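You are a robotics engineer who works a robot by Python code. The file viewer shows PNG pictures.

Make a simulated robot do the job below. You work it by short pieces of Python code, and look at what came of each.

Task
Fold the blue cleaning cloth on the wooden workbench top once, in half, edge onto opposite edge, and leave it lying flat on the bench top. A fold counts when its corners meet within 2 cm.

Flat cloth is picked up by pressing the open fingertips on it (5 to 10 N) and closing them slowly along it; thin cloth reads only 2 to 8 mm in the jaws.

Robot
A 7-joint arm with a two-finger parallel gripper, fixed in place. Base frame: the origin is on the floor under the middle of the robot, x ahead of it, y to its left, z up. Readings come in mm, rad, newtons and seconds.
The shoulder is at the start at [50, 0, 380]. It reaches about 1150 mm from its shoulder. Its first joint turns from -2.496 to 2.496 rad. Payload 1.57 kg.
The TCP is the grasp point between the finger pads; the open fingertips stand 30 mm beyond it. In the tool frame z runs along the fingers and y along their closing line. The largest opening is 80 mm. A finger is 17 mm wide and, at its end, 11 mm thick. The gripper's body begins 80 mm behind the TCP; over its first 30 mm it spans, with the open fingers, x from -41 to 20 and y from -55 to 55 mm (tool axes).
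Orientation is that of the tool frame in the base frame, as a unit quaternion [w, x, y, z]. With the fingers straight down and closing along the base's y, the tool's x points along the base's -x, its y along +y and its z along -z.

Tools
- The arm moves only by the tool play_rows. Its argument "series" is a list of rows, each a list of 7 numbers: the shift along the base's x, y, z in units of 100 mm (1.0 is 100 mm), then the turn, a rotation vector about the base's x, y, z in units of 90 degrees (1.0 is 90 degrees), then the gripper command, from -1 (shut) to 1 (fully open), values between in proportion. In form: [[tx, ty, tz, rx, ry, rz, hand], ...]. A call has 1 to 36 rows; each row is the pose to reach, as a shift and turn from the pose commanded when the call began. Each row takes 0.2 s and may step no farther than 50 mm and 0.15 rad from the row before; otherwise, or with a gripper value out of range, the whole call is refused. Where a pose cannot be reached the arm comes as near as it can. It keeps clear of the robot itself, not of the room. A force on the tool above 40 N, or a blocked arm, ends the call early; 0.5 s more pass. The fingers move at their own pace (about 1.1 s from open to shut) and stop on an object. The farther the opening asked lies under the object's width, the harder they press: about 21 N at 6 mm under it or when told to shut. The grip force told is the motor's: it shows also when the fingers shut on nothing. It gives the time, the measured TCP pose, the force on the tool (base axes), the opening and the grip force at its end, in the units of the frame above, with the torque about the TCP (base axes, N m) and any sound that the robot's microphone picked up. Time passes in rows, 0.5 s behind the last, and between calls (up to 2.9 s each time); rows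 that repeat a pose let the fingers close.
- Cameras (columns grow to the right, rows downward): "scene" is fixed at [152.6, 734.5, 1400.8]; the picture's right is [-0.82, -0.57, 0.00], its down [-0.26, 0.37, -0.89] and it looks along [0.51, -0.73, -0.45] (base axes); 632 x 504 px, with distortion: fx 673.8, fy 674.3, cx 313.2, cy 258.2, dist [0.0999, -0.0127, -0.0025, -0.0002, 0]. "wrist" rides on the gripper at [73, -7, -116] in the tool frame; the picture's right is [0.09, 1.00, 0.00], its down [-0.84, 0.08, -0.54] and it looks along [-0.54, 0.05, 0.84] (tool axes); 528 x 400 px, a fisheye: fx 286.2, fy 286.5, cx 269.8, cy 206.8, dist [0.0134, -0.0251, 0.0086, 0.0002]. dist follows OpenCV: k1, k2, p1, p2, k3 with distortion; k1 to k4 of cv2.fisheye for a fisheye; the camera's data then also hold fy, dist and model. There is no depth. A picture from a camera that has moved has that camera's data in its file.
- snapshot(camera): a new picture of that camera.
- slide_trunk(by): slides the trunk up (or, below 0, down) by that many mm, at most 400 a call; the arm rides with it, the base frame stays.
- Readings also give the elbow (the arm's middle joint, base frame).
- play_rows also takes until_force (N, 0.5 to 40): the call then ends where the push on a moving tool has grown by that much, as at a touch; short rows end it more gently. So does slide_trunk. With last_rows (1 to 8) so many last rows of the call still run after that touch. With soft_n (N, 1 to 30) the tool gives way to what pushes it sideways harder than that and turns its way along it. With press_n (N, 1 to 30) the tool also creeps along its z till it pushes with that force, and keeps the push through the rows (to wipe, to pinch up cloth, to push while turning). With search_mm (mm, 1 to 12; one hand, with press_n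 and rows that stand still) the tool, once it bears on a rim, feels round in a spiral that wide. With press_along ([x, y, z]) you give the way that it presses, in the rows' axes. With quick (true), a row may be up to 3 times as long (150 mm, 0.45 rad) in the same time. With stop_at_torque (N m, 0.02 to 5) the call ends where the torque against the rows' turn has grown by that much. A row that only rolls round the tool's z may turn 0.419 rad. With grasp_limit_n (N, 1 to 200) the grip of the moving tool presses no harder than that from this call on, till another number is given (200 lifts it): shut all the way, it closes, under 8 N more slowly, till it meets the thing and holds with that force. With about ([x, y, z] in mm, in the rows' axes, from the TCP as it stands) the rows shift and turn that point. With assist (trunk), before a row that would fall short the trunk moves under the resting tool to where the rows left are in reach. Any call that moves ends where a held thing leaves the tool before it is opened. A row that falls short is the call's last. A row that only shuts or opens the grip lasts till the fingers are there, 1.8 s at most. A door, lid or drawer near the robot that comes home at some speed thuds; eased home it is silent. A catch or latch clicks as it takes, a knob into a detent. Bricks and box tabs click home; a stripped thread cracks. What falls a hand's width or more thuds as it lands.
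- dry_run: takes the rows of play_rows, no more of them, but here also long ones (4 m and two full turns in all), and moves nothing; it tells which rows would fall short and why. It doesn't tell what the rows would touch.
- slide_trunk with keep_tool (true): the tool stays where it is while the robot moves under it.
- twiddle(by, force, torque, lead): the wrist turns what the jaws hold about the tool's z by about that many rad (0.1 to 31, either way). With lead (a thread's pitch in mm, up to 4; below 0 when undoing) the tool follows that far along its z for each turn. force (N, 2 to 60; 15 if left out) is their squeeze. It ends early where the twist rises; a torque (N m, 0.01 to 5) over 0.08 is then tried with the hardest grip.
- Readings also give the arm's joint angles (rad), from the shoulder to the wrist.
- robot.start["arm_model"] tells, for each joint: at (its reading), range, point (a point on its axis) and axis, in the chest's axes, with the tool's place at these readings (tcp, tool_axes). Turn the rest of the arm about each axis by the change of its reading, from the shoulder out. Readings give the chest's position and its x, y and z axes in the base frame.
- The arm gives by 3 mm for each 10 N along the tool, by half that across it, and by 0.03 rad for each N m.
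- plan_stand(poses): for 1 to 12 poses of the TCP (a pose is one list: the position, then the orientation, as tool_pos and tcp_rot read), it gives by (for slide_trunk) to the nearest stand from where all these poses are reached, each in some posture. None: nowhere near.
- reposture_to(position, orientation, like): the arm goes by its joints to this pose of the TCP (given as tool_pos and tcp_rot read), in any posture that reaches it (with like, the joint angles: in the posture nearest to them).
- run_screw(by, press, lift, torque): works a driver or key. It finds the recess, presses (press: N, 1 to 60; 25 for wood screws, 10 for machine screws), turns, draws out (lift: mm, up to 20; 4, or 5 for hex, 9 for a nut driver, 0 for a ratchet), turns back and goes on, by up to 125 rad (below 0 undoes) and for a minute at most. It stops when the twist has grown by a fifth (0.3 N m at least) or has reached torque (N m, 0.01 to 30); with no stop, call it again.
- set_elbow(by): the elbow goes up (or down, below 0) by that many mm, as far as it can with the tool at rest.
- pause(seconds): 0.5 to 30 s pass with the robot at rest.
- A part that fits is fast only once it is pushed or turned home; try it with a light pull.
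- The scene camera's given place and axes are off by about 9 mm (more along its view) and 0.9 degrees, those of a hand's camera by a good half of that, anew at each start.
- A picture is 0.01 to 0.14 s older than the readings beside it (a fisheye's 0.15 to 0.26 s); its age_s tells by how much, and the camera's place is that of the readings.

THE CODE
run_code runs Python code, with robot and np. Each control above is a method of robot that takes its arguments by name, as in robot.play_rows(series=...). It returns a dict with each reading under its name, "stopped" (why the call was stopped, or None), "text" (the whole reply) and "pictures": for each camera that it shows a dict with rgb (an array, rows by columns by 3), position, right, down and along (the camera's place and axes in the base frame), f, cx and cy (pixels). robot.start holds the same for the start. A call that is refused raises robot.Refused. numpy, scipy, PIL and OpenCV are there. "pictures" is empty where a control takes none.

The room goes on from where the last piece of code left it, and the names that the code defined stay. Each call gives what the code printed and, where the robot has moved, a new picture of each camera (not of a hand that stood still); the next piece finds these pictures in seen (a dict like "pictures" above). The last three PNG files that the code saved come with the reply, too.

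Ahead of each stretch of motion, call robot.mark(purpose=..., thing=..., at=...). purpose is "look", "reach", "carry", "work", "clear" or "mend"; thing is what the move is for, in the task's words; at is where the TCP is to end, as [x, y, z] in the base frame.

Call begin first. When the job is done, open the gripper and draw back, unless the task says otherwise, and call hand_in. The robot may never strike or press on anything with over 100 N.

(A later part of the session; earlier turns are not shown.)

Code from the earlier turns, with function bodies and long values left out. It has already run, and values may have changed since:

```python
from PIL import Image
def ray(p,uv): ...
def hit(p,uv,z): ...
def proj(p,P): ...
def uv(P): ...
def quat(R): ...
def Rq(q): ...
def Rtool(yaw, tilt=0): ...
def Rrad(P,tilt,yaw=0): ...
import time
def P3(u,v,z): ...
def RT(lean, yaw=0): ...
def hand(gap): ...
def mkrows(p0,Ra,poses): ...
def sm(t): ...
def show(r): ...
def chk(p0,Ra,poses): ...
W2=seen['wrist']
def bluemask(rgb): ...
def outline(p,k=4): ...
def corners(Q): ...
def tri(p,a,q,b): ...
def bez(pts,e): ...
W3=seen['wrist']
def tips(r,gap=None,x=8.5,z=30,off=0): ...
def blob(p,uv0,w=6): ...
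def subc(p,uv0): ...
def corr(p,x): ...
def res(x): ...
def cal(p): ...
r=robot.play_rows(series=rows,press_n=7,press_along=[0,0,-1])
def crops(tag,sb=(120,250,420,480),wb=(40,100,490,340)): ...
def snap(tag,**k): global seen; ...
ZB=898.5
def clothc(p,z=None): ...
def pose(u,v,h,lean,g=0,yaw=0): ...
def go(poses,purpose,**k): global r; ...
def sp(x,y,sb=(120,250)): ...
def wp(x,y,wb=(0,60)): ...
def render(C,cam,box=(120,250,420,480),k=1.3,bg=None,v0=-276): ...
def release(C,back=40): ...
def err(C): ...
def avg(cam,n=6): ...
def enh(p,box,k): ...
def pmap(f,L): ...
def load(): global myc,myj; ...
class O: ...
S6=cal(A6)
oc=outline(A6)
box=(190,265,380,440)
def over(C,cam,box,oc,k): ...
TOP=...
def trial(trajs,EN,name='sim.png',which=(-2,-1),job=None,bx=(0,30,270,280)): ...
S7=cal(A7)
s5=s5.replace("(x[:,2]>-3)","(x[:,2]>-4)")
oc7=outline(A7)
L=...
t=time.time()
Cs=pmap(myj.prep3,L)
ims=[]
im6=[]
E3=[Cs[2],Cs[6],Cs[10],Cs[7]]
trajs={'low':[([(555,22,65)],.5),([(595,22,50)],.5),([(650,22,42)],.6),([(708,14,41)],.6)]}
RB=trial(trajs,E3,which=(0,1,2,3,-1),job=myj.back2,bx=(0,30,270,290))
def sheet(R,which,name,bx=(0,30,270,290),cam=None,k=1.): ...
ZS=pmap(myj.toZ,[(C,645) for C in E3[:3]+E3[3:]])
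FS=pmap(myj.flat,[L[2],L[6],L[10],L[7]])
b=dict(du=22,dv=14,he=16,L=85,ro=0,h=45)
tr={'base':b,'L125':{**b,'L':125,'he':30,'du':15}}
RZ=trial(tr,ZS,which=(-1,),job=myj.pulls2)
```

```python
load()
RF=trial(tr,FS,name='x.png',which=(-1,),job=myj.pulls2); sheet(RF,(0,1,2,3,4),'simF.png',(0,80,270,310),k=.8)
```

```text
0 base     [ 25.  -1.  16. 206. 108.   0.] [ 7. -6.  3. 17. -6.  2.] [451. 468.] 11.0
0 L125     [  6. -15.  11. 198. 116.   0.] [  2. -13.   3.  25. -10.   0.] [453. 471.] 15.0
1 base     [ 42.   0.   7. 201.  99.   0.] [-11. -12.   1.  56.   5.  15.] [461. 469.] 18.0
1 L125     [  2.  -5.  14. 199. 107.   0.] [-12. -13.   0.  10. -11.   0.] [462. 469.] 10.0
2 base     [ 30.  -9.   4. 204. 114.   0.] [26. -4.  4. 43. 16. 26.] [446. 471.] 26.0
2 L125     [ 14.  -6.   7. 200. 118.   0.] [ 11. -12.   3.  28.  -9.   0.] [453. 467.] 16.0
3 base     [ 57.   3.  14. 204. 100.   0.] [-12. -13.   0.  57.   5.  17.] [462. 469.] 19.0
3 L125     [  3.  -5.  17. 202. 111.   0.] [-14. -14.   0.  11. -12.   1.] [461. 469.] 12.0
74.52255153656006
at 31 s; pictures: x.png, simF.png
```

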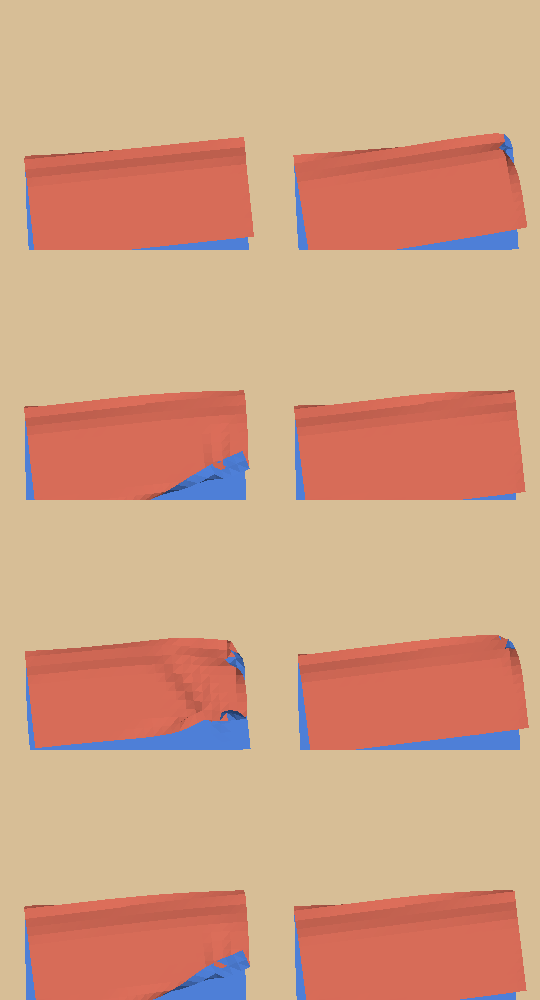

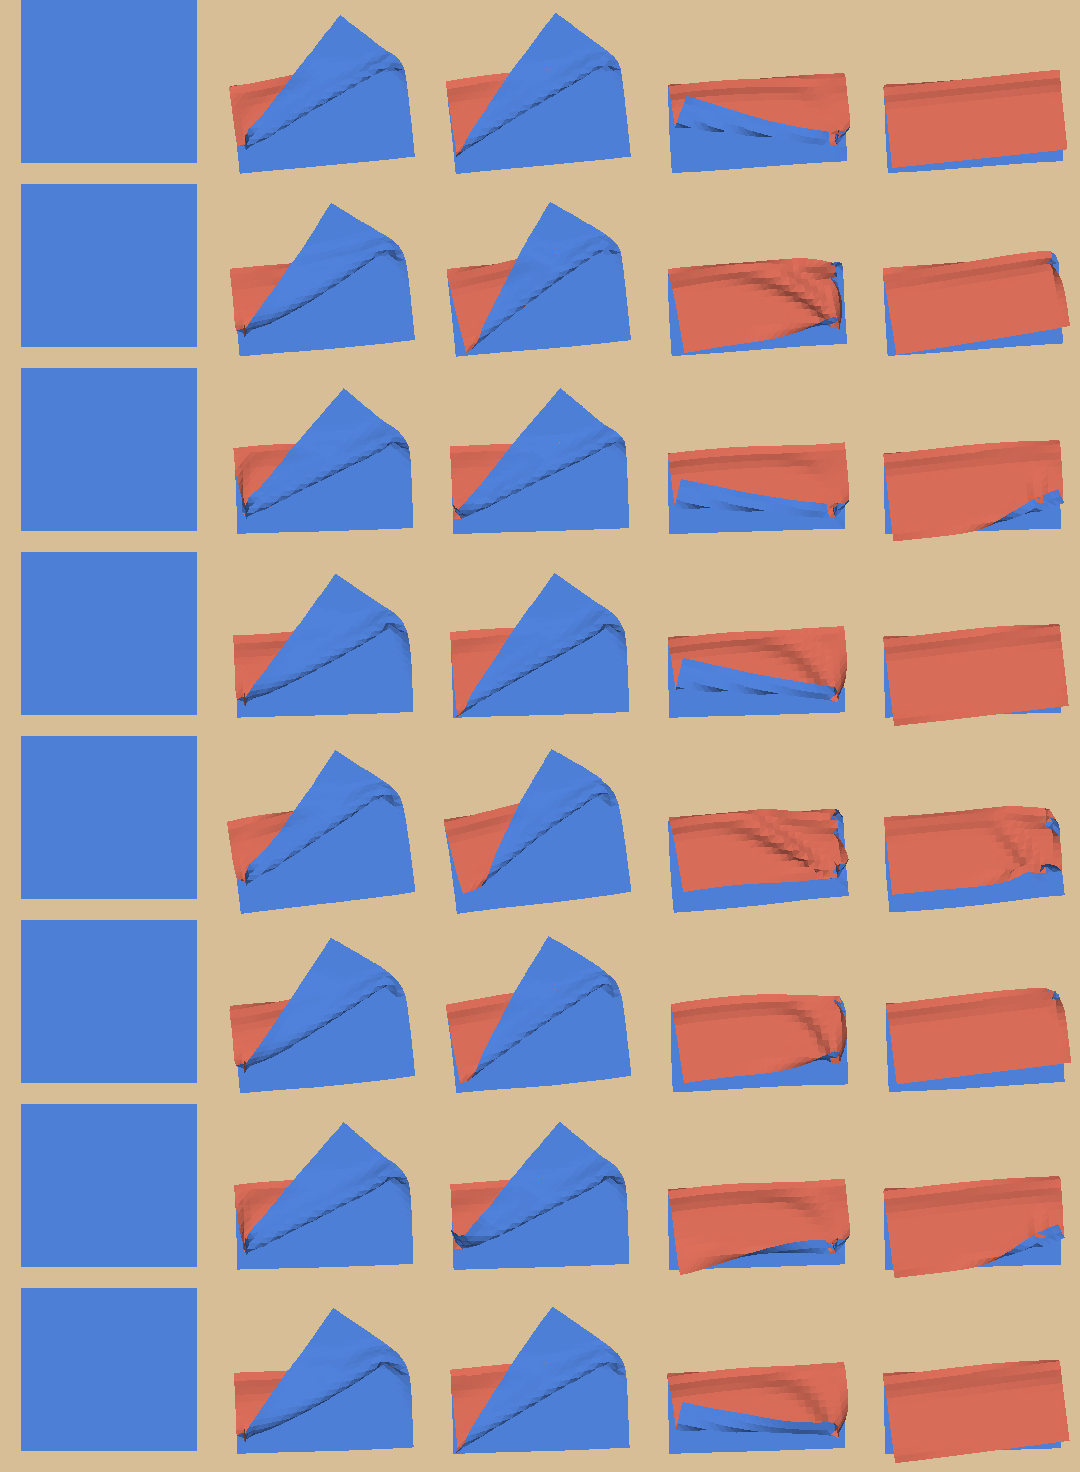

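```python
np.set_printoptions(precision=1,suppress=True)
poses=[]
for i in range(1,13):
    e=i/12; q=bez([(514.8,21.1,80),(535,30,68),(570,28,55),(610,27,48)],e)
    poses.append(pose(q[0],-275,q[1],q[2]))
go(poses,'mend')
P8=snap('b1',sb=(130,270,420,470),wb=(0,40,528,340))
```

```text
max step 10.365779320116157 0.059842614212159695
t: 34.1
tool_pos: [615.3, 223.7, 941.5]
tcp_rot: [-0.155, 0.844, 0.35, 0.375]
contact_force: [-0.2, -0.1, 0.1]
wrist_torque: [0.02, -0.03, -0.01]
finger_gap: 3.1
grip_force: 21.5
joint angles: [-0.026, 0.068, -0.068, 0.262, 0.663, 0.408, 2.445]
elbow: [245.6, 45.9, 1075.3]
joints allow a turn about the tool's z of: [0.524, -5.76]
trunk travel left (down, up): [-200.0, 10.0]
chest position: [1.6, 1.5, 564.3]
chest axes: [[1.0, 0.0, -0.0012], [0.0, 1.0, -0.0014], [0.0012, 0.0014, 1.0]]
uvz [[ 593.3 -276.9  941.5]] stopped None
grip pt [[ 609.6 -276.9   28.2]]
at 34 s; pictures: scene, wrist, s_b1.png, w_b1.png
```

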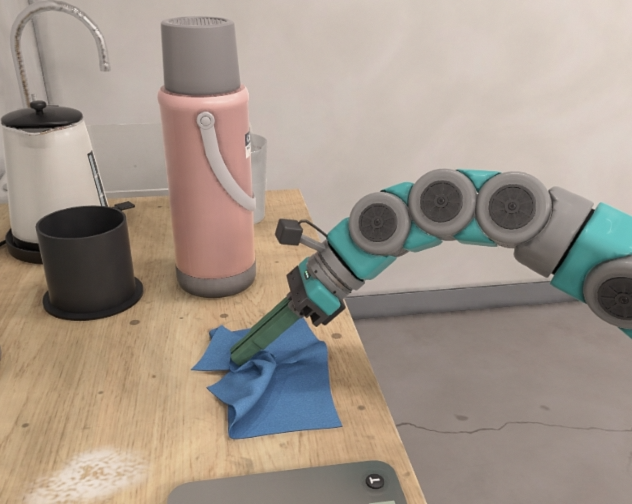

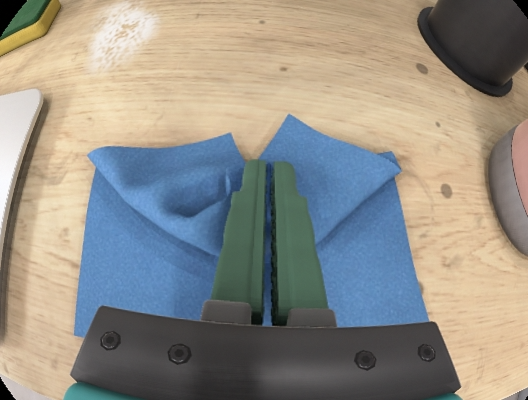

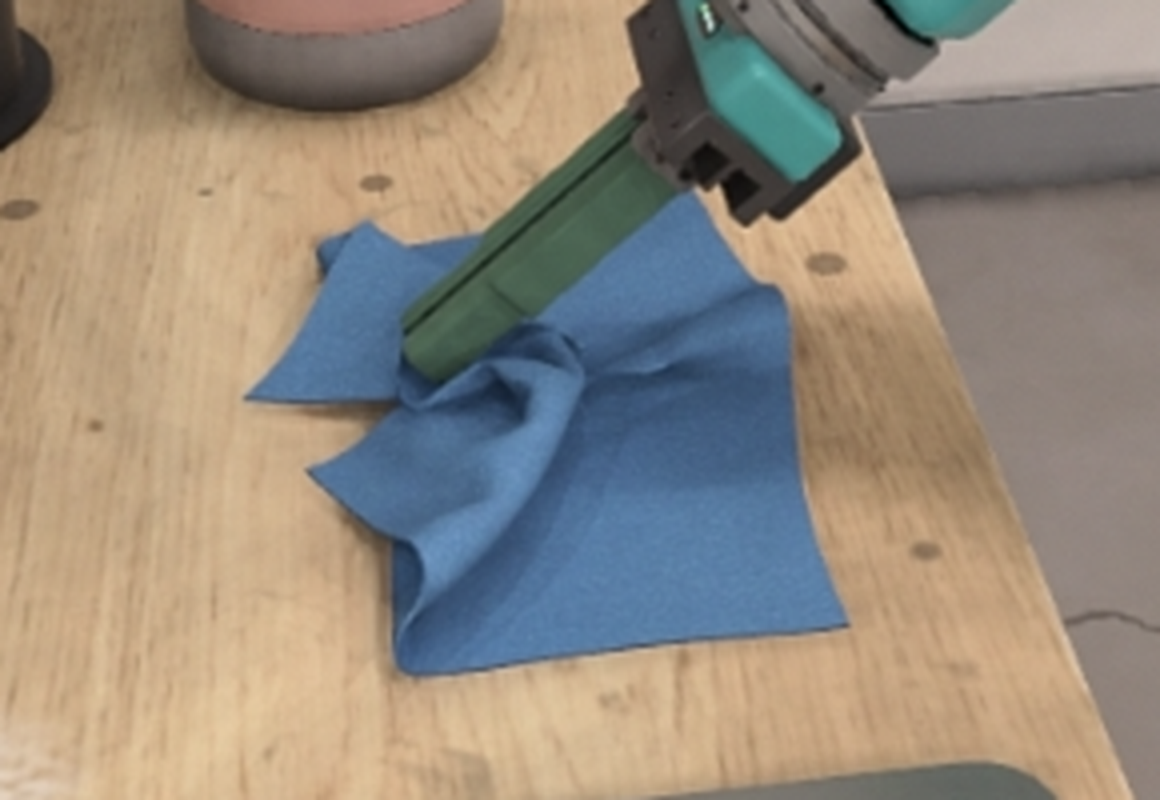

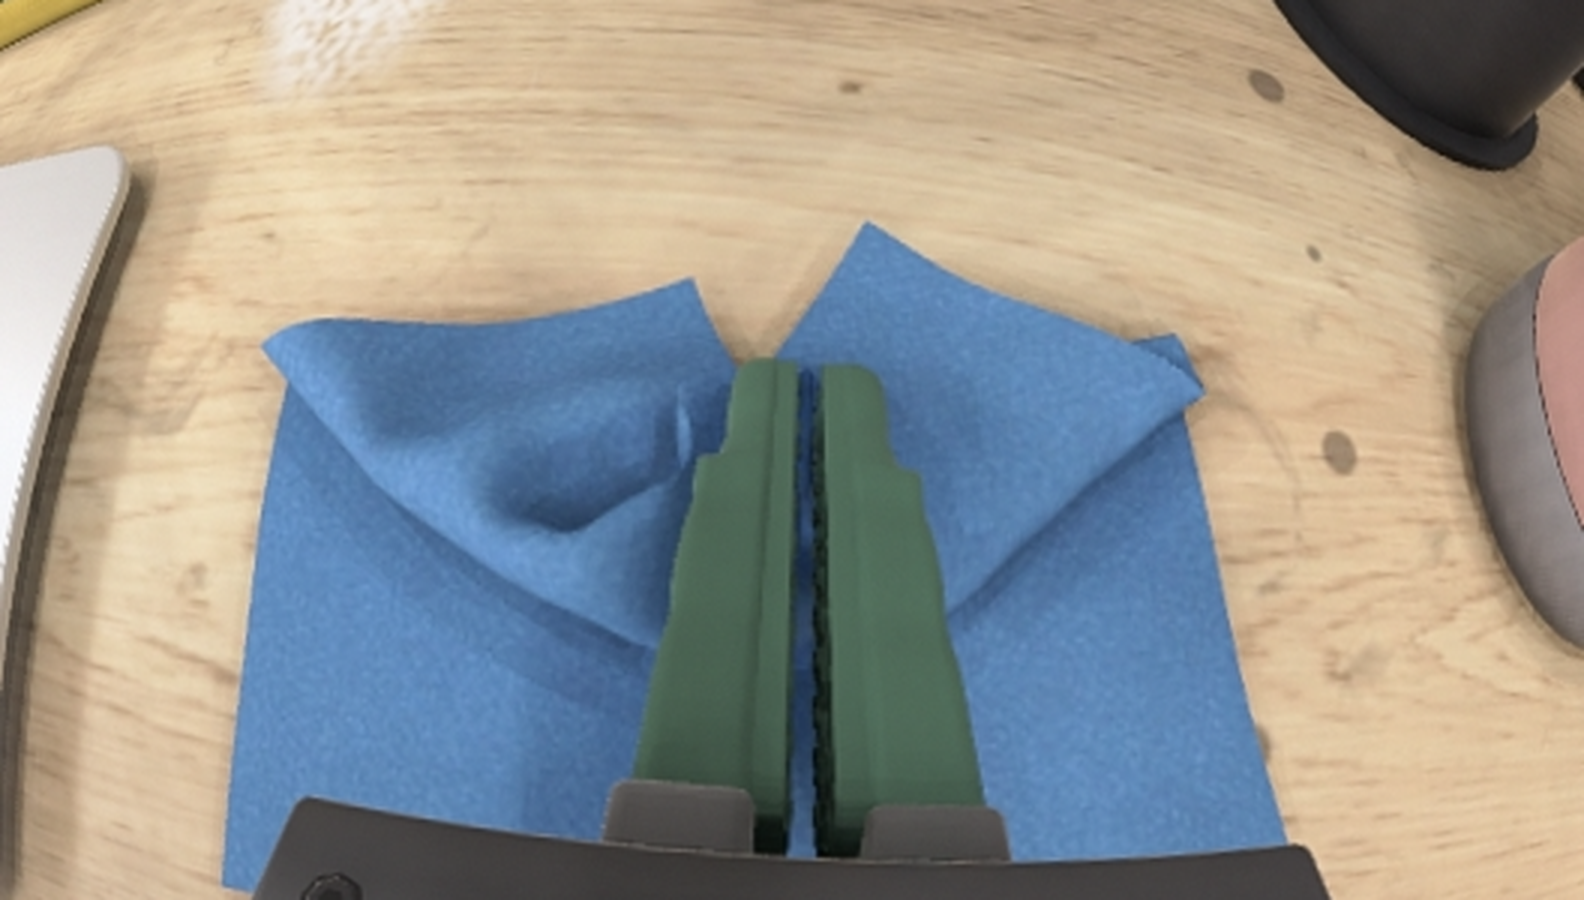

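```python
A8=avg('scene',8); S8=cal(A8); W8=cal(avg('wrist',4))
sb=(130,270); wb=(0,40)
for n,a,b in [('FR',(243,399),(868,220)),('FL',(305,470),(693,277)),('NL',(849,627),(222,886)),('rightloop',(368,220),(1203,392))]:
    print(n,(tri(S8,sp(*a,sb),W8,wp(*b,wb))-[0,0,ZB]).ravel())
print(uv(hit(S8,[sp(*a,sb) for a in [(396,660),(391,560),(318,248),(695,193),(788,300)]],ZB+5)))
s6=s5.replace("f+=Pm@(fnn[:,None]*pn-vt*np.minimum(s.muc*fnn/sv,350)[:,None])","f+=Pm@(fnn[:,None]*pn)")
s6=s6.replace("            jn=np.where(","""            if len(p):
                J=np.zeros((len(p),3)); lim=s.muc*fnn*dt; v0=v.copy()
                for _ in range(2):
                    dv=PT@v; vt=dv-np.einsum('ij,ij->i',dv,pn)[:,None]*pn; J-=0.33*vt
                    J*=np.minimum(1,lim/(np.sqrt(np.einsum('ij,ij->i',J,J))+1e-9))[:,None]; v[:]=v0+(Pm@J)/s.m
            jn=np.where(""")
s6=s6.replace("tn=s.k*(l-s.l);","tn=s.k*(l-s.l); tn[tn<0]*=s.cs;").replace("def __init__(s,lin=0.,","def __init__(s,cs=1.,lin=0.,").replace("s.lin=lin;","s.lin=lin; s.cs=cs;")
open('myc.py','w').write(s6)
open('myj.py','a').write('''
def prep4(k):
    C=mk(prep3(k)); C.x4=C.x.copy()
    myc.move(C,[myc.bez([(514.8,19.6,80),(535,29,68),(570,27,55),(609.6,26.7,48)],e) for e in np.linspace(.08,1,12)],1.4); myc.move(C,[C.g],.2); C.c5=C.cor().copy(); return C.__dict__
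''')
load()
L=[dict(c=c,shear=sh,mu=mu,muc=1.1,lin=1,cs=.3) for mu,sh in ((.3,.04),(.3,.12),(.5,.12)) for c in (10,12,14,16)]
t=time.time(); Cs=pmap(myj.prep4,L); print(time.time()-t)
np.set_printoptions(precision=0,suppress=True)
def report(L,Cs):
    oc8=outline(A8); ims=[]; im7=[]; im6=[]
    for k,C in zip(L,Cs):
        C=myj.mk(C); print(list(k.values()),C.c1[2,0].round(),C.c2[0],C.c3[[0,1]].ravel(),C.c4.ravel()[:7],C.c5.ravel()[:7])
        ims.append(over(C,S8,(185,300,375,445),oc8,1.8)); C.x=C.x4; im7.append(over(C,S7,(225,300,375,440),oc7,2.)); C.x=C.x3; im6.append(over(C,S6,box,oc,1.5))
    for n,a in (('sim6',im6),('sim7',im7),('sim8',ims)):
        Image.fromarray(np.vstack([np.hstack(a[i:i+4]) for i in range(0,len(a),4)])).save(n+'.png')
report(L,Cs)
```

```text
FR [ 671.  -289.2    0.7  671.3 -289.4    0.9]
FL [ 652.6 -250.3    0.6  652.2 -250.2    0.4]
NL [ 505.4 -155.5    0.9  505.  -155.5    1. ]
rightloop [ 629.  -363.4   15.8  628.7 -363.2   15.5]
[[ 629.4 -157.2  903.5]
 [ 629.  -198.9  903.5]
 [ 646.3 -365.7  903.5]
 [ 515.6 -380.6  903.5]
 [ 495.1 -309.9  903.5]]
285.00389766693115
[10, 0.04, 0.3, 1.1, 1, 0.3] 472.0 [727.  68.  -0.] [654.  -9.  26. 673.  -6.  34.] [614.  -9.   6. 607. -40.   4. 482.] [661.  38.  -0. 659.  -4.  10. 481.]
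[12, 0.04, 0.3, 1.1, 1, 0.3] 472.0 [726.  69.  -0.] [658.  -5.  27. 667.  -3.  30.] [610.  27.   3. 613.  21.   6. 478.] [674.  15.   0. 671. -32.  -0. 474.]
[14, 0.04, 0.3, 1.1, 1, 0.3] 472.0 [728.  73.   0.] [667.   4.  30. 635.  14.  24.] [617.  10.   6. 615.  16.   2. 473.] [667.  65.  -0. 663.  -5.  -0. 473.]
[16, 0.04, 0.3, 1.1, 1, 0.3] 472.0 [728.  73.  -0.] [636. -10.  23. 643.   8.  25.] [621.   0.   0. 602. -65.   0. 474.] [661.   9.   0. 652. -97.   0. 474.]
[10, 0.12, 0.3, 1.1, 1, 0.3] 474.0 [732.  68.   0.] [642. -14.  26. 677.  -1.  37.] [605.  -2.   0. 608. -43.  15. 486.] [673.  45.   0. 683. -19.  14. 496.]
[12, 0.12, 0.3, 1.1, 1, 0.3] 474.0 [731.  69.   0.] [676.  -0.  36. 651.  14.  27.] [606.  28.  24. 608. -11.   0. 485.] [688.  12.   3. 681. -40.   0. 502.]
[14, 0.12, 0.3, 1.1, 1, 0.3] 474.0 [730.  71.   0.] [637. -14.  25. 643.  13.  27.] [608.  -3.   0. 605. -18.   0. 484.] [680.  -1.   0. 676. -49.  -0. 509.]
[16, 0.12, 0.3, 1.1, 1, 0.3] 474.0 [730.  72.   0.] [654.  -7.  28. 645.   9.  26.] [611.  53.   0. 619.  -5.   0. 467.] [658.  95.   0. 662.  -9.   0. 466.]
[10, 0.12, 0.5, 1.1, 1, 0.3] 473.0 [729.  70.  -0.] [660.  -7.  29. 674.  -0.  34.] [605.  -2.   0. 608. -38.   7. 484.] [648.  23.   0. 655. -14.  19. 483.]
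[12, 0.12, 0.5, 1.1, 1, 0.3] 473.0 [729.  71.  -0.] [631. -17.  24. 638.  12.  26.] [597. -16.   1. 611.   4.   7. 480.] [672.  31.  21. 668. -18.  -0. 480.]
[14, 0.12, 0.5, 1.1, 1, 0.3] 473.0 [728.  71.  -0.] [668.   1.  31. 664.   1.  30.] [613. -16.   0. 607. -48.  17. 480.] [669.  33.   0. 677. -20.   5. 478.]
[16, 0.12, 0.5, 1.1, 1, 0.3] 473.0 [728.  72.  -0.] [649. -10.  27. 640.  12.  24.] [622.   4.  15. 619. -13.  11. 472.] [673.  48.   0. 655. -95.   0. 471.]
at 34 s; pictures: sim6.png, sim7.png, sim8.png
```

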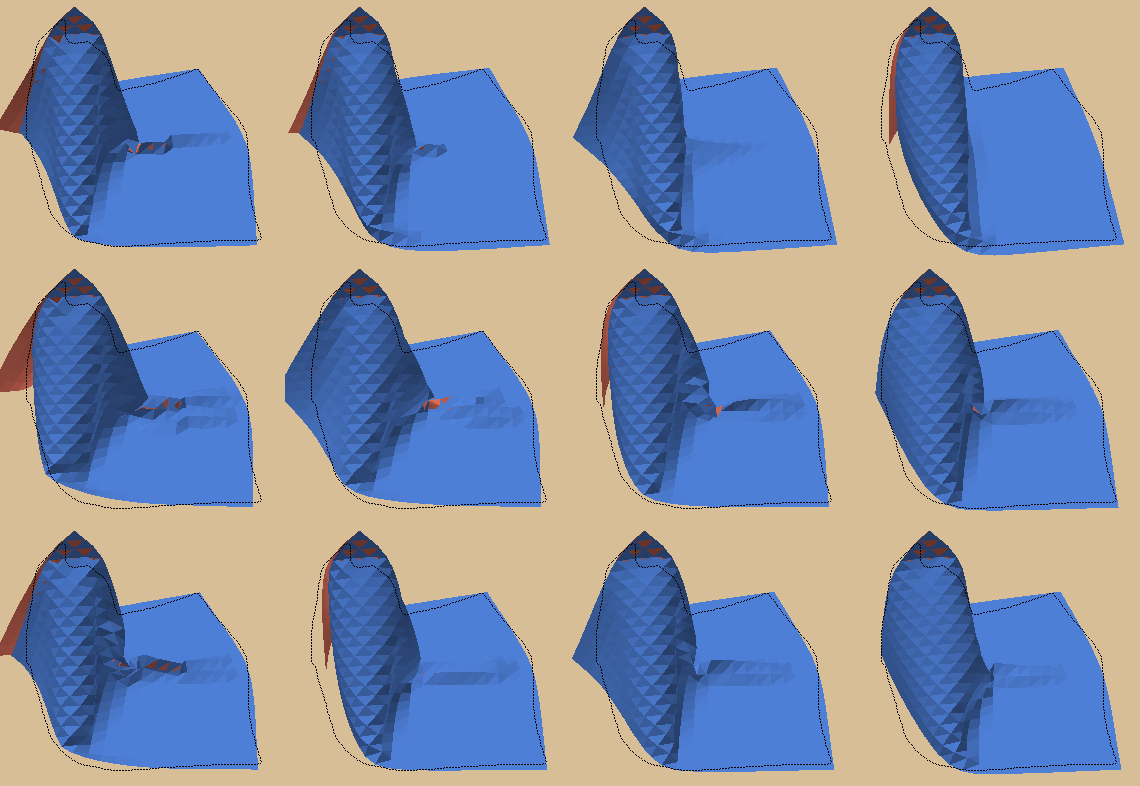

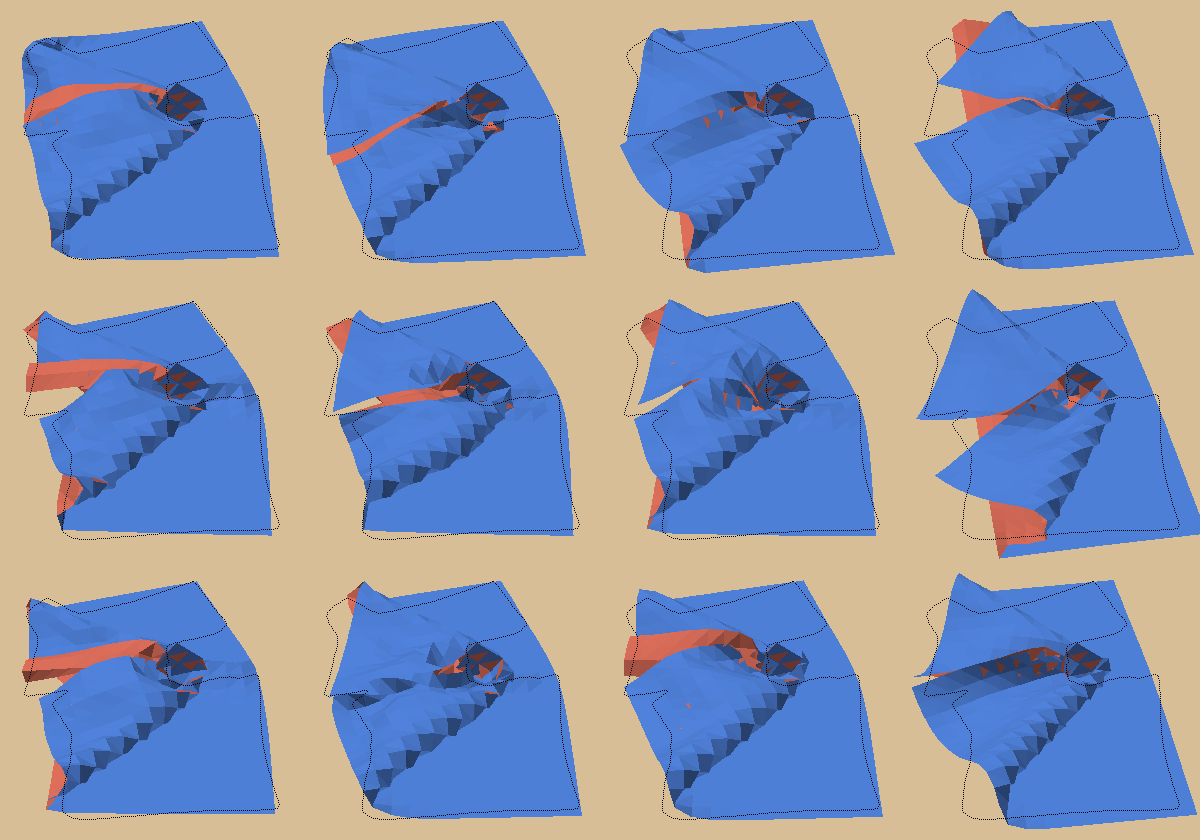

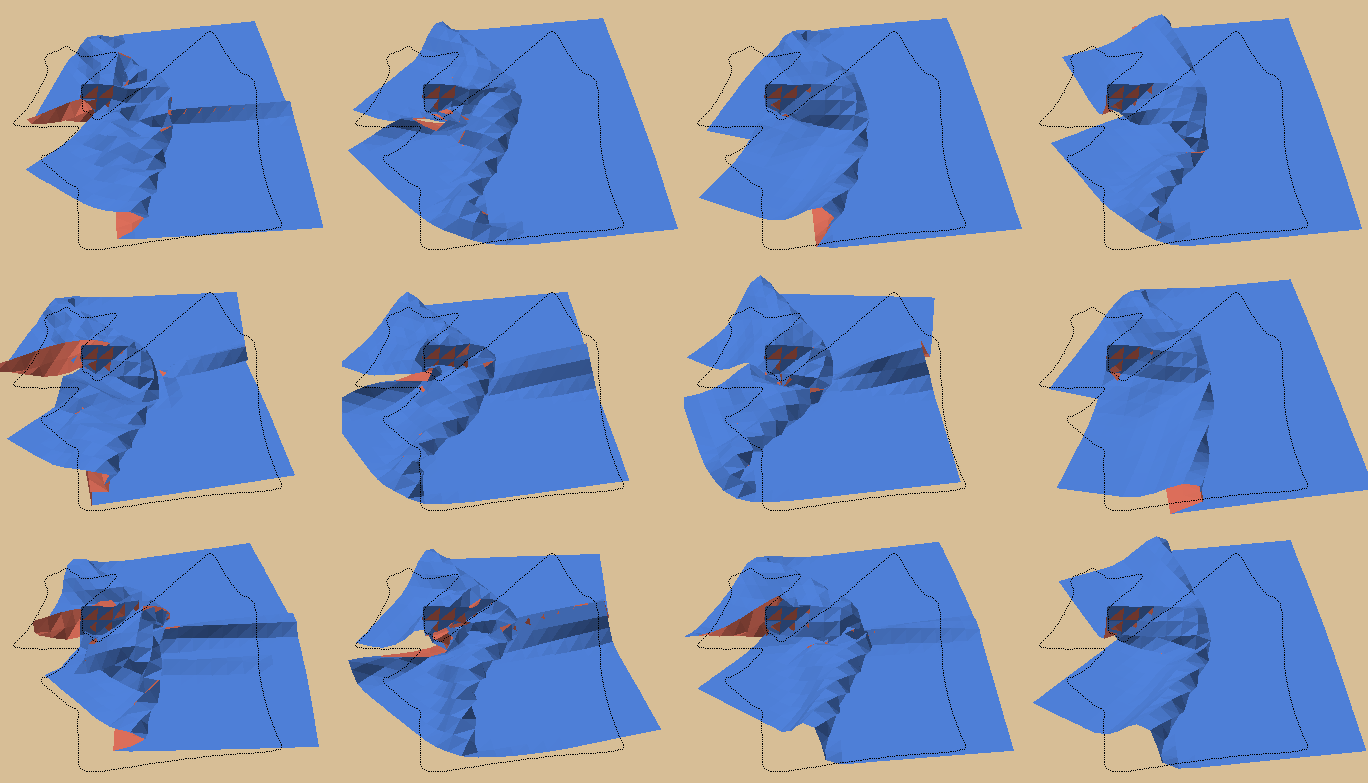

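```python
load()
E4=[Cs[5],Cs[6],Cs[10]]; L4=[L[5],L[6],L[10]]
TOP['cy']=235.
trajs={'h14':[([(650,16,42),(735,14,41)],1.4)],
       'h40':[([(640,42,45),(700,40,42),(735,14,41)],1.4)],
       'h70':[([(625,70,50),(690,65,45),(735,14,41)],1.6)],
       'h70L':[([(625,70,80),(700,65,80),(735,14,45)],1.6)],
       'rel':[([(610,22,45)],.1)]}
RB=trial(trajs,E4,which=(-1,),job=myj.back2,bx=(0,30,270,330))
```

```text
0 h14      [253. -29.   0. 254.  13.   0.] [251.  -6.   0. 252.  -5.   0.] [508. 502.] 0.0
0 h40      [253. -15.   0. 253.   9.   0.] [252. -16.   0. 252.  10.   0.] [506. 504.] 19.0
0 h70      [252. -18.   0. 252.  11.   0.] [251. -17.   0. 252.   9.   0.] [506. 502.] 21.0
0 h70L     [252. -20.  -0. 252.  29.   0.] [251. -21.  -0. 251.  24.   0.] [509. 510.] 23.0
0 rel      [188. -99.   5. 175.  70.   0.] [189. -98.   0. 171.  65.   0.] [502. 506.] 39.0
1 h14      [220. -70.   0. 241.  10.   0.] [218. -70.   0. 240.   7.   0.] [565. 541.] 32.0
1 h40      [254. -10.   0. 254.   3.   0.] [252.  -7.   0. 252.  -7.   0.] [512. 505.] 0.0
1 h70      [254. -12.   0. 254.   5.  -0.] [252.  -7.   0. 252.  -7.  -0.] [509. 502.] 0.0
1 h70L     [254. -11.   0. 254.   6.   0.] [252.  -7.   0. 252.  -7.   0.] [508. 502.] 0.0
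1 rel      [ 171. -114.    0.  190.   55.   -0.] [ 174. -111.    0.  195.   55.   -0.] [508. 488.] 33.0
2 h14      [235. -70.   0. 253.  17.  -0.] [240. -72.   0. 253.  15.  -0.] [508. 503.] 29.0
2 h40      [252. -20.   0. 252.  20.  -0.] [252. -19.   0. 252.  19.  -0.] [503. 503.] 27.0
2 h70      [252. -20.   0. 252.  20.   0.] [252. -19.   0. 252.  19.   0.] [503. 503.] 27.0
2 h70L     [252. -19.   0. 251.  21.  -0.] [252. -18.   0. 251.  20.  -0.] [502. 503.] 27.0
2 rel      [191. -92.   0. 197. 104.   4.] [189. -94.   0. 201.  99.   0.] [478. 480.] 55.0
69.58193135261536
at 34 s; pictures: sim.png
```

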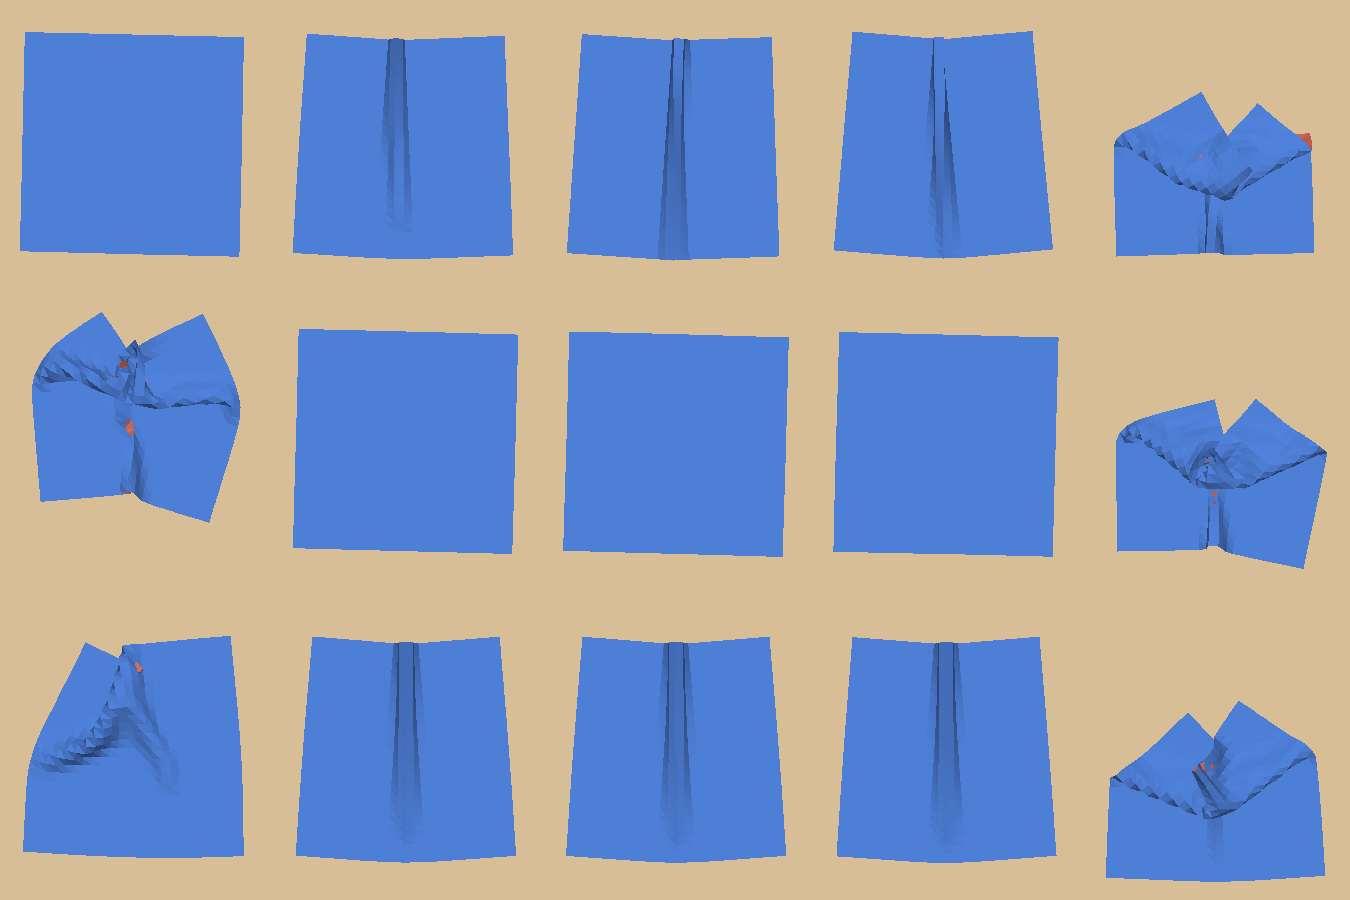

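```python
np.set_printoptions(precision=1,suppress=True)
print('white patch',uv(hit(cal(W3),[(85,165),(72,120),(100,52),(145,95),(125,145),(105,160)],ZB))[:,:2].tolist())
print('pot',uv(hit(cal(W3),[(443,80),(452,125),(480,160),(510,172)],ZB+3))[:,:2].tolist())
print('thermos',uv(hit(cal(W3),[(482,290),(490,245),(490,325),(515,348)],ZB+3))[:,:2].tolist())
print('scale',uv(hit(cal(W2),[(137,8),(110,80),(88,140),(75,147)],ZB+12))[:,:2].tolist())
poses=[]
for i in range(1,13):
    e=i/12; q=bez([(609.6,28.2,48),(615,68,50),(665,66,49),(705,50,48)],e)
    poses.append(pose(q[0],-277,q[1],q[2]))
go(poses,'mend')
P9=snap('b2',sb=(90,270,380,470),wb=(0,40,528,340))
```

```text
white patch [[712.5484724681611, -124.36544825096253], [752.4787412941065, -98.33378315979846], [824.3656584049322, -104.23866241600385], [773.1373123124181, -166.34747135652034], [729.4476838558896, -158.65816356932822], [717.0050835697924, -143.05655265367406]]
pot [[824.6100697533604, -431.2754510177949], [775.590737461099, -431.71615182838957], [746.9390628368284, -463.37775132368483], [741.9227575992575, -510.57126180978963]]
thermos [[629.4652988304433, -462.31389684657483], [669.2243348954419, -470.8296652019996], [595.1731917511894, -479.9663440557097], [562.2972599650844, -531.3781389018808]]
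scale [[679.8005233388833, -82.14642547770035], [551.8971325517022, -89.31559484367811], [476.90265101980003, -85.34727635705276], [469.1961173359637, -70.11245116927644]]
max step 10.870762655333378 0.009600322743256897
t: 36.9
tool_pos: [681.8, 290.8, 962.5]
tcp_rot: [-0.152, 0.845, 0.348, 0.376]
contact_force: [-0.2, 0.4, 0.2]
wrist_torque: [0.01, -0.01, -0.02]
finger_gap: 3.1
grip_force: 21.0
joint angles: [0.002, 0.178, -0.124, 0.101, 0.628, 0.471, 2.726]
elbow: [336.4, 80.0, 1041.9]
joints allow a turn about the tool's z of: [0.175, -6.109]
trunk travel left (down, up): [-200.0, 10.0]
chest position: [2.1, 1.7, 564.3]
chest axes: [[1.0, 0.0, -0.0022], [0.0, 1.0, -0.0018], [0.0022, 0.0018, 1.0]]
uvz [[ 687.7 -276.5  962.5]] stopped None
grip pt [[ 704.  -276.7   49.2]]
at 37 s; pictures: scene, wrist, s_b2.png, w_b2.png
```

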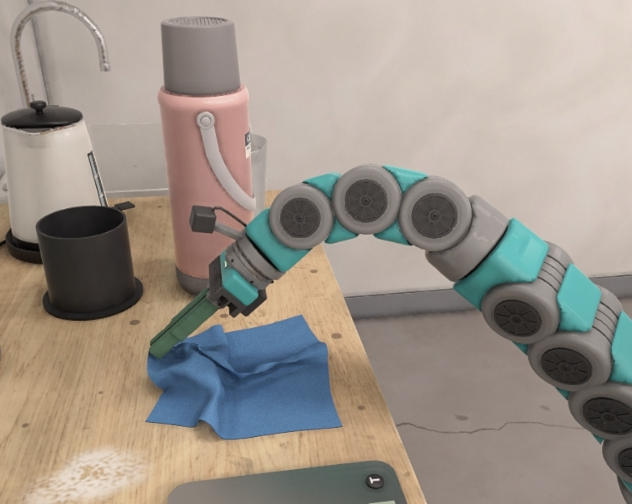

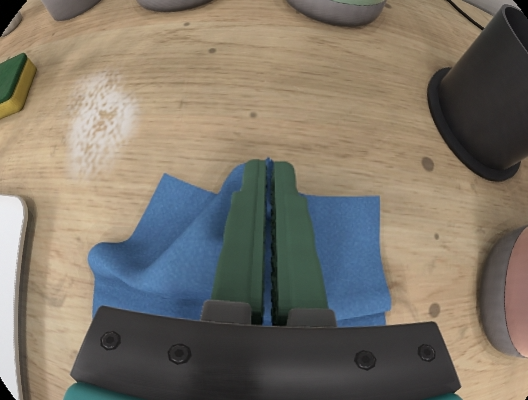

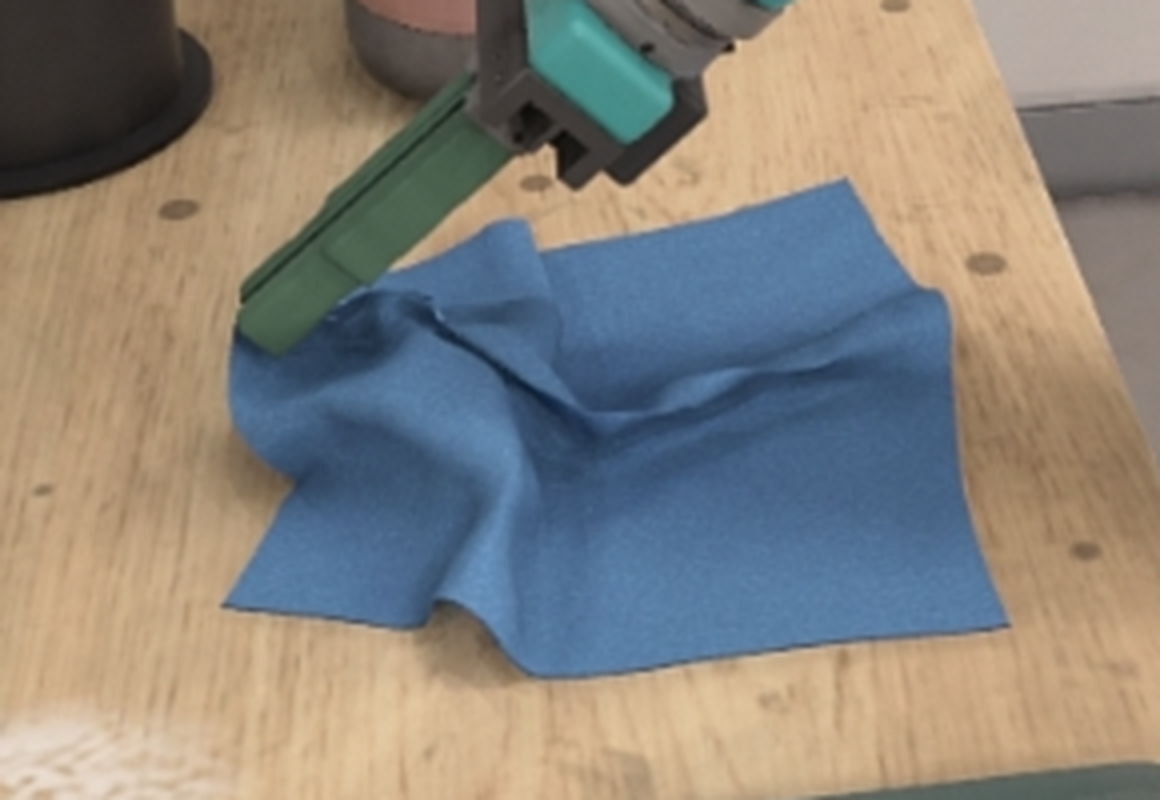

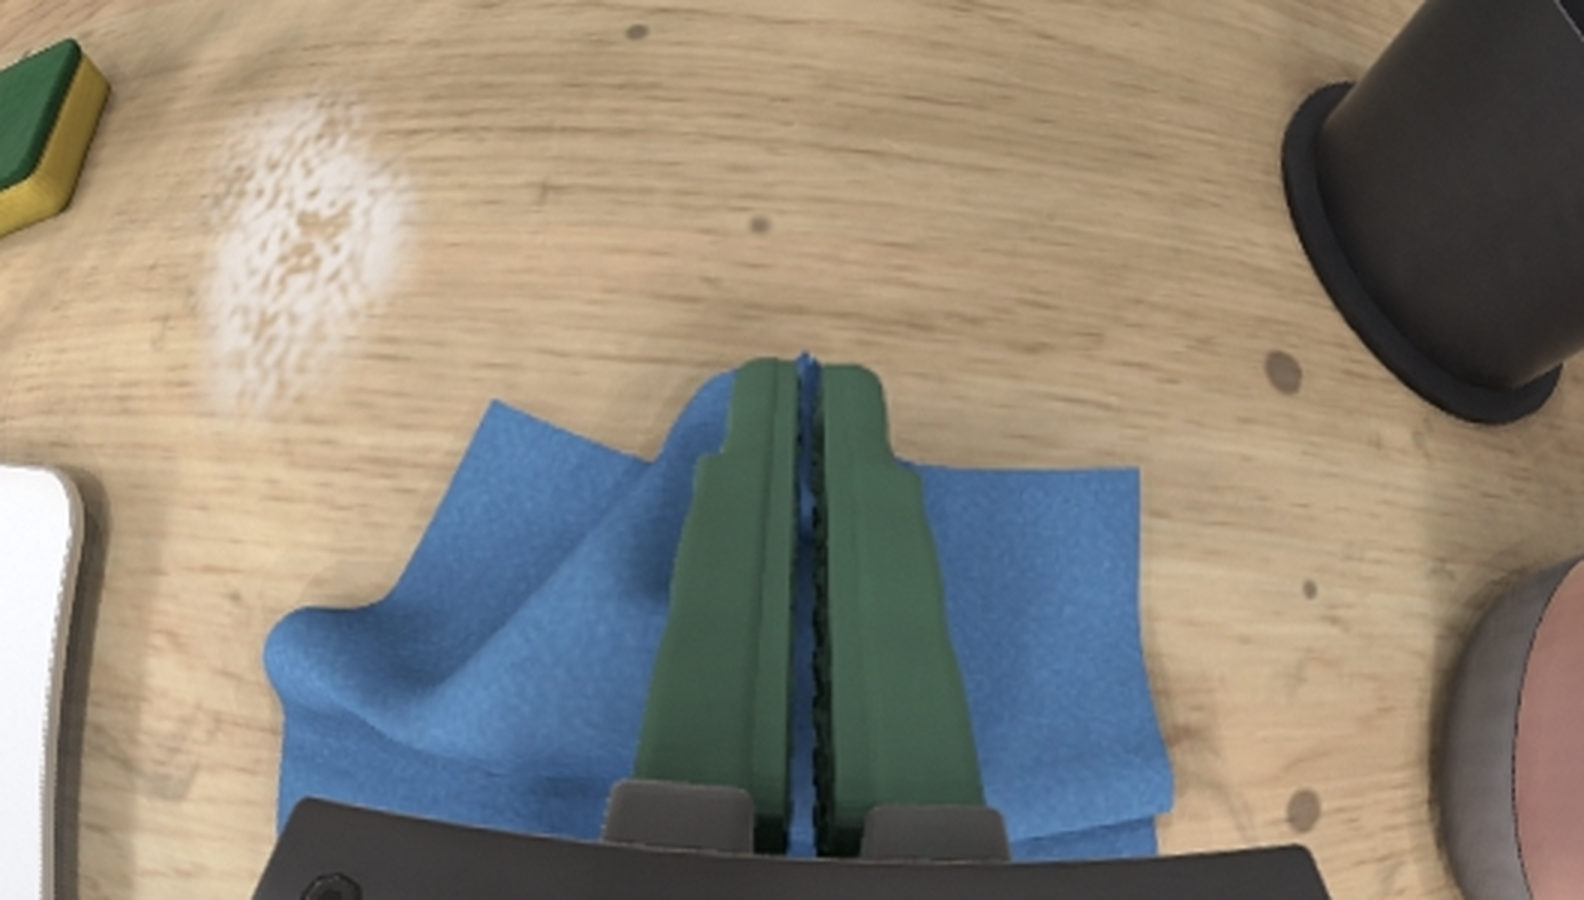

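```python
poses=[]
for i in range(1,9):
    e=i/8; q=bez([(704,49.2,48),(728,40,46),(738,17,44)],e)
    poses.append(pose(q[0],-279,q[1],q[2]))
go(poses,'mend')
P10=snap('b3',sb=(80,280,370,470),wb=(0,40,528,340))
```

```text
max step 6.808117728237748 0.010070315740124205
t: 38.9
tool_pos: [707.9, 314.2, 930.9]
tcp_rot: [-0.148, 0.856, 0.354, 0.347]
contact_force: [0.7, -0.1, 0.7]
wrist_torque: [0.0, -0.01, -0.02]
finger_gap: 3.1
grip_force: 21.6
joint angles: [-0.012, 0.248, -0.136, 0.016, 0.555, 0.522, 2.847]
elbow: [387.9, 88.0, 1004.0]
joints allow a turn about the tool's z of: [0.175, -5.934]
trunk travel left (down, up): [-200.0, 10.0]
chest position: [2.1, 1.7, 564.3]
chest axes: [[1.0, 0.0, -0.0021], [0.0, 1.0, -0.0018], [0.0021, 0.0018, 1.0]]
uvz [[ 722.7 -278.4  930.9]] stopped None
grip pt [[ 738.1 -278.2   16.7]]
at 39 s; pictures: scene, wrist, s_b3.png, w_b3.png
```

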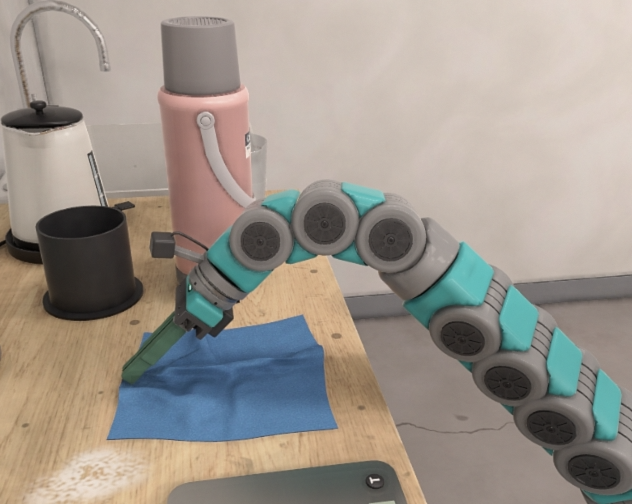

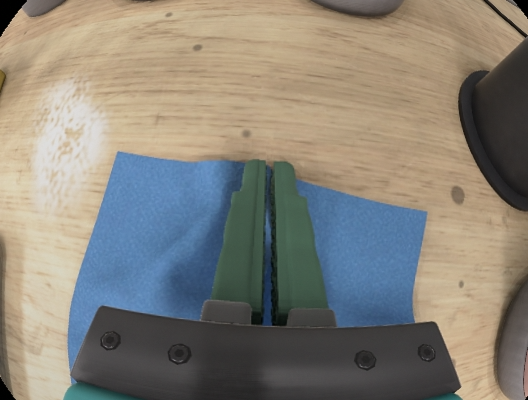

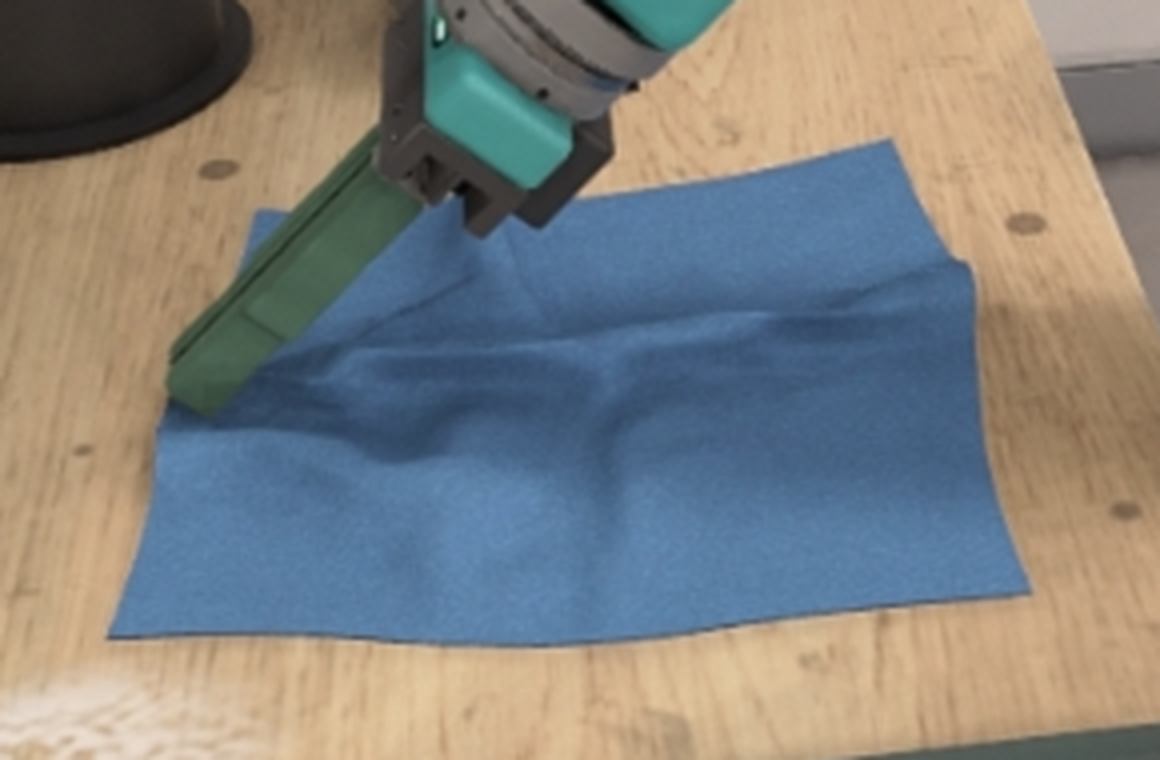

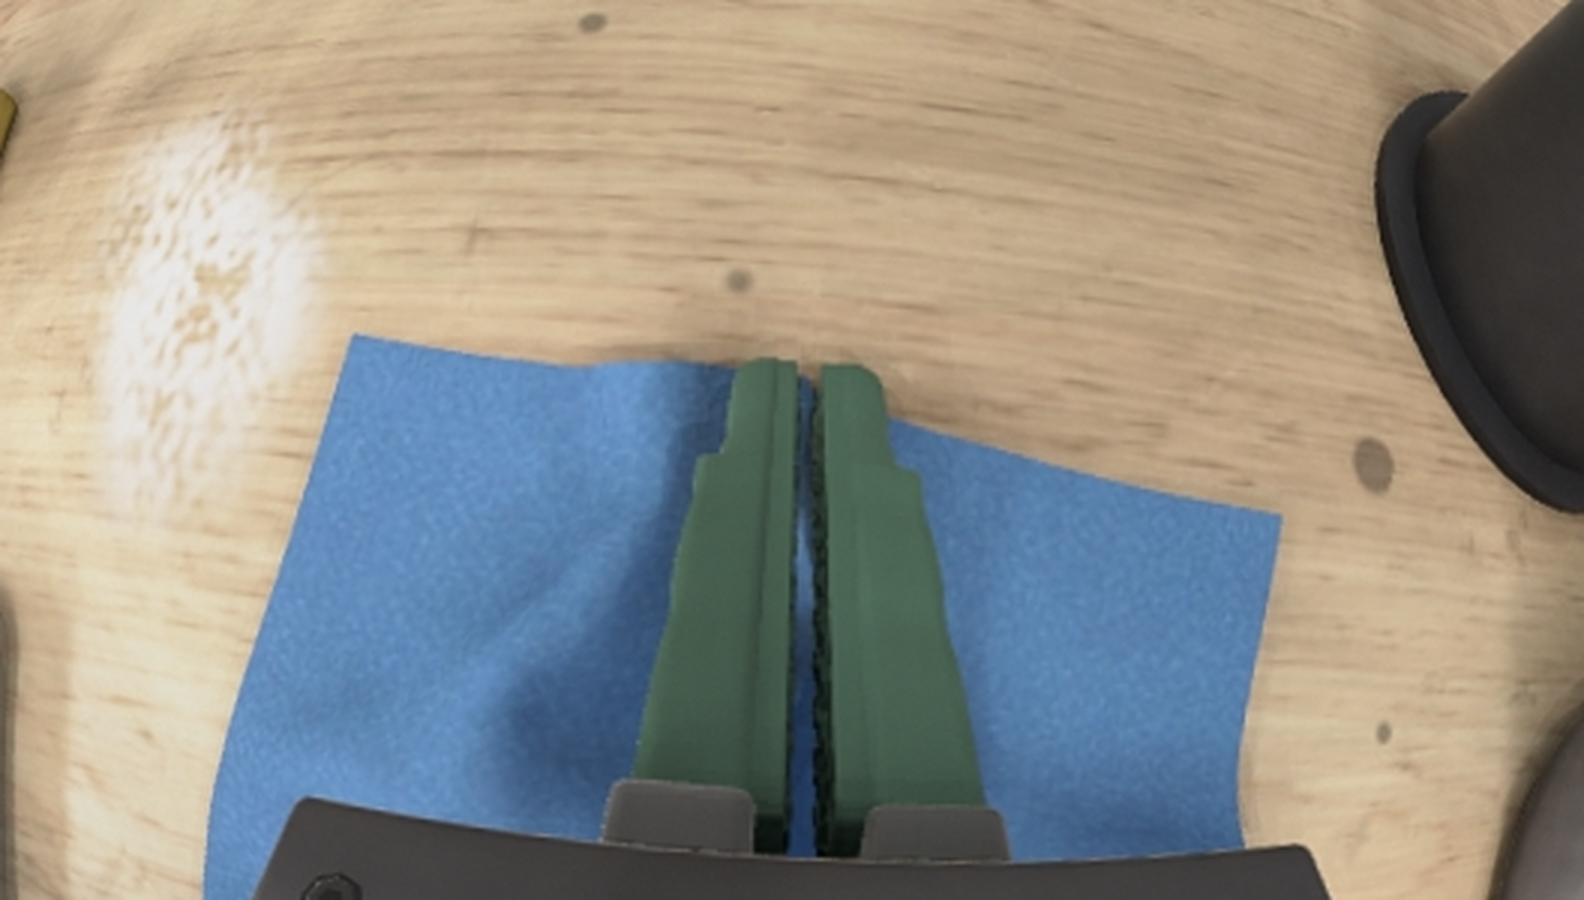

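```python
robot.mark(purpose='mend',thing='blue cleaning cloth',at=[float(x) for x in r['tool_pos']])
rows=[[0,0,0,0,0,0,hand(g)] for g in (0,0,0,0,8,14,20,26,32,38,44)]
r=robot.play_rows(series=rows,press_n=5,press_along=[0,0,-1]); show(r)
P11=snap('b4',sb=(80,280,370,470),wb=(0,40,528,340))
```

```text
t: 41.8
tool_pos: [707.6, 315.6, 928.5]
tcp_rot: [-0.145, 0.855, 0.356, 0.349]
contact_force: [0.1, 1.3, 3.4]
mean force: [-0.02, 0.13, 4.1]
wrist_torque: [0.05, -0.05, 0.0]
finger_gap: 43.6
grip_force: 0.0
joint angles: [-0.007, 0.241, -0.141, 0.028, 0.562, 0.511, 2.827]
elbow: [386.2, 94.9, 1004.7]
joints allow a turn about the tool's z of: [0.175, -5.934]
trunk travel left (down, up): [-200.0, 10.0]
chest position: [1.9, 1.6, 564.3]
chest axes: [[1.0, 0.0, -0.0017], [0.0, 1.0, -0.0017], [0.0017, 0.0017, 1.0]]
uvz [[ 723.5 -277.2  928.5]] stopped None
at 42 s; pictures: scene, wrist, s_b4.png, w_b4.png
```

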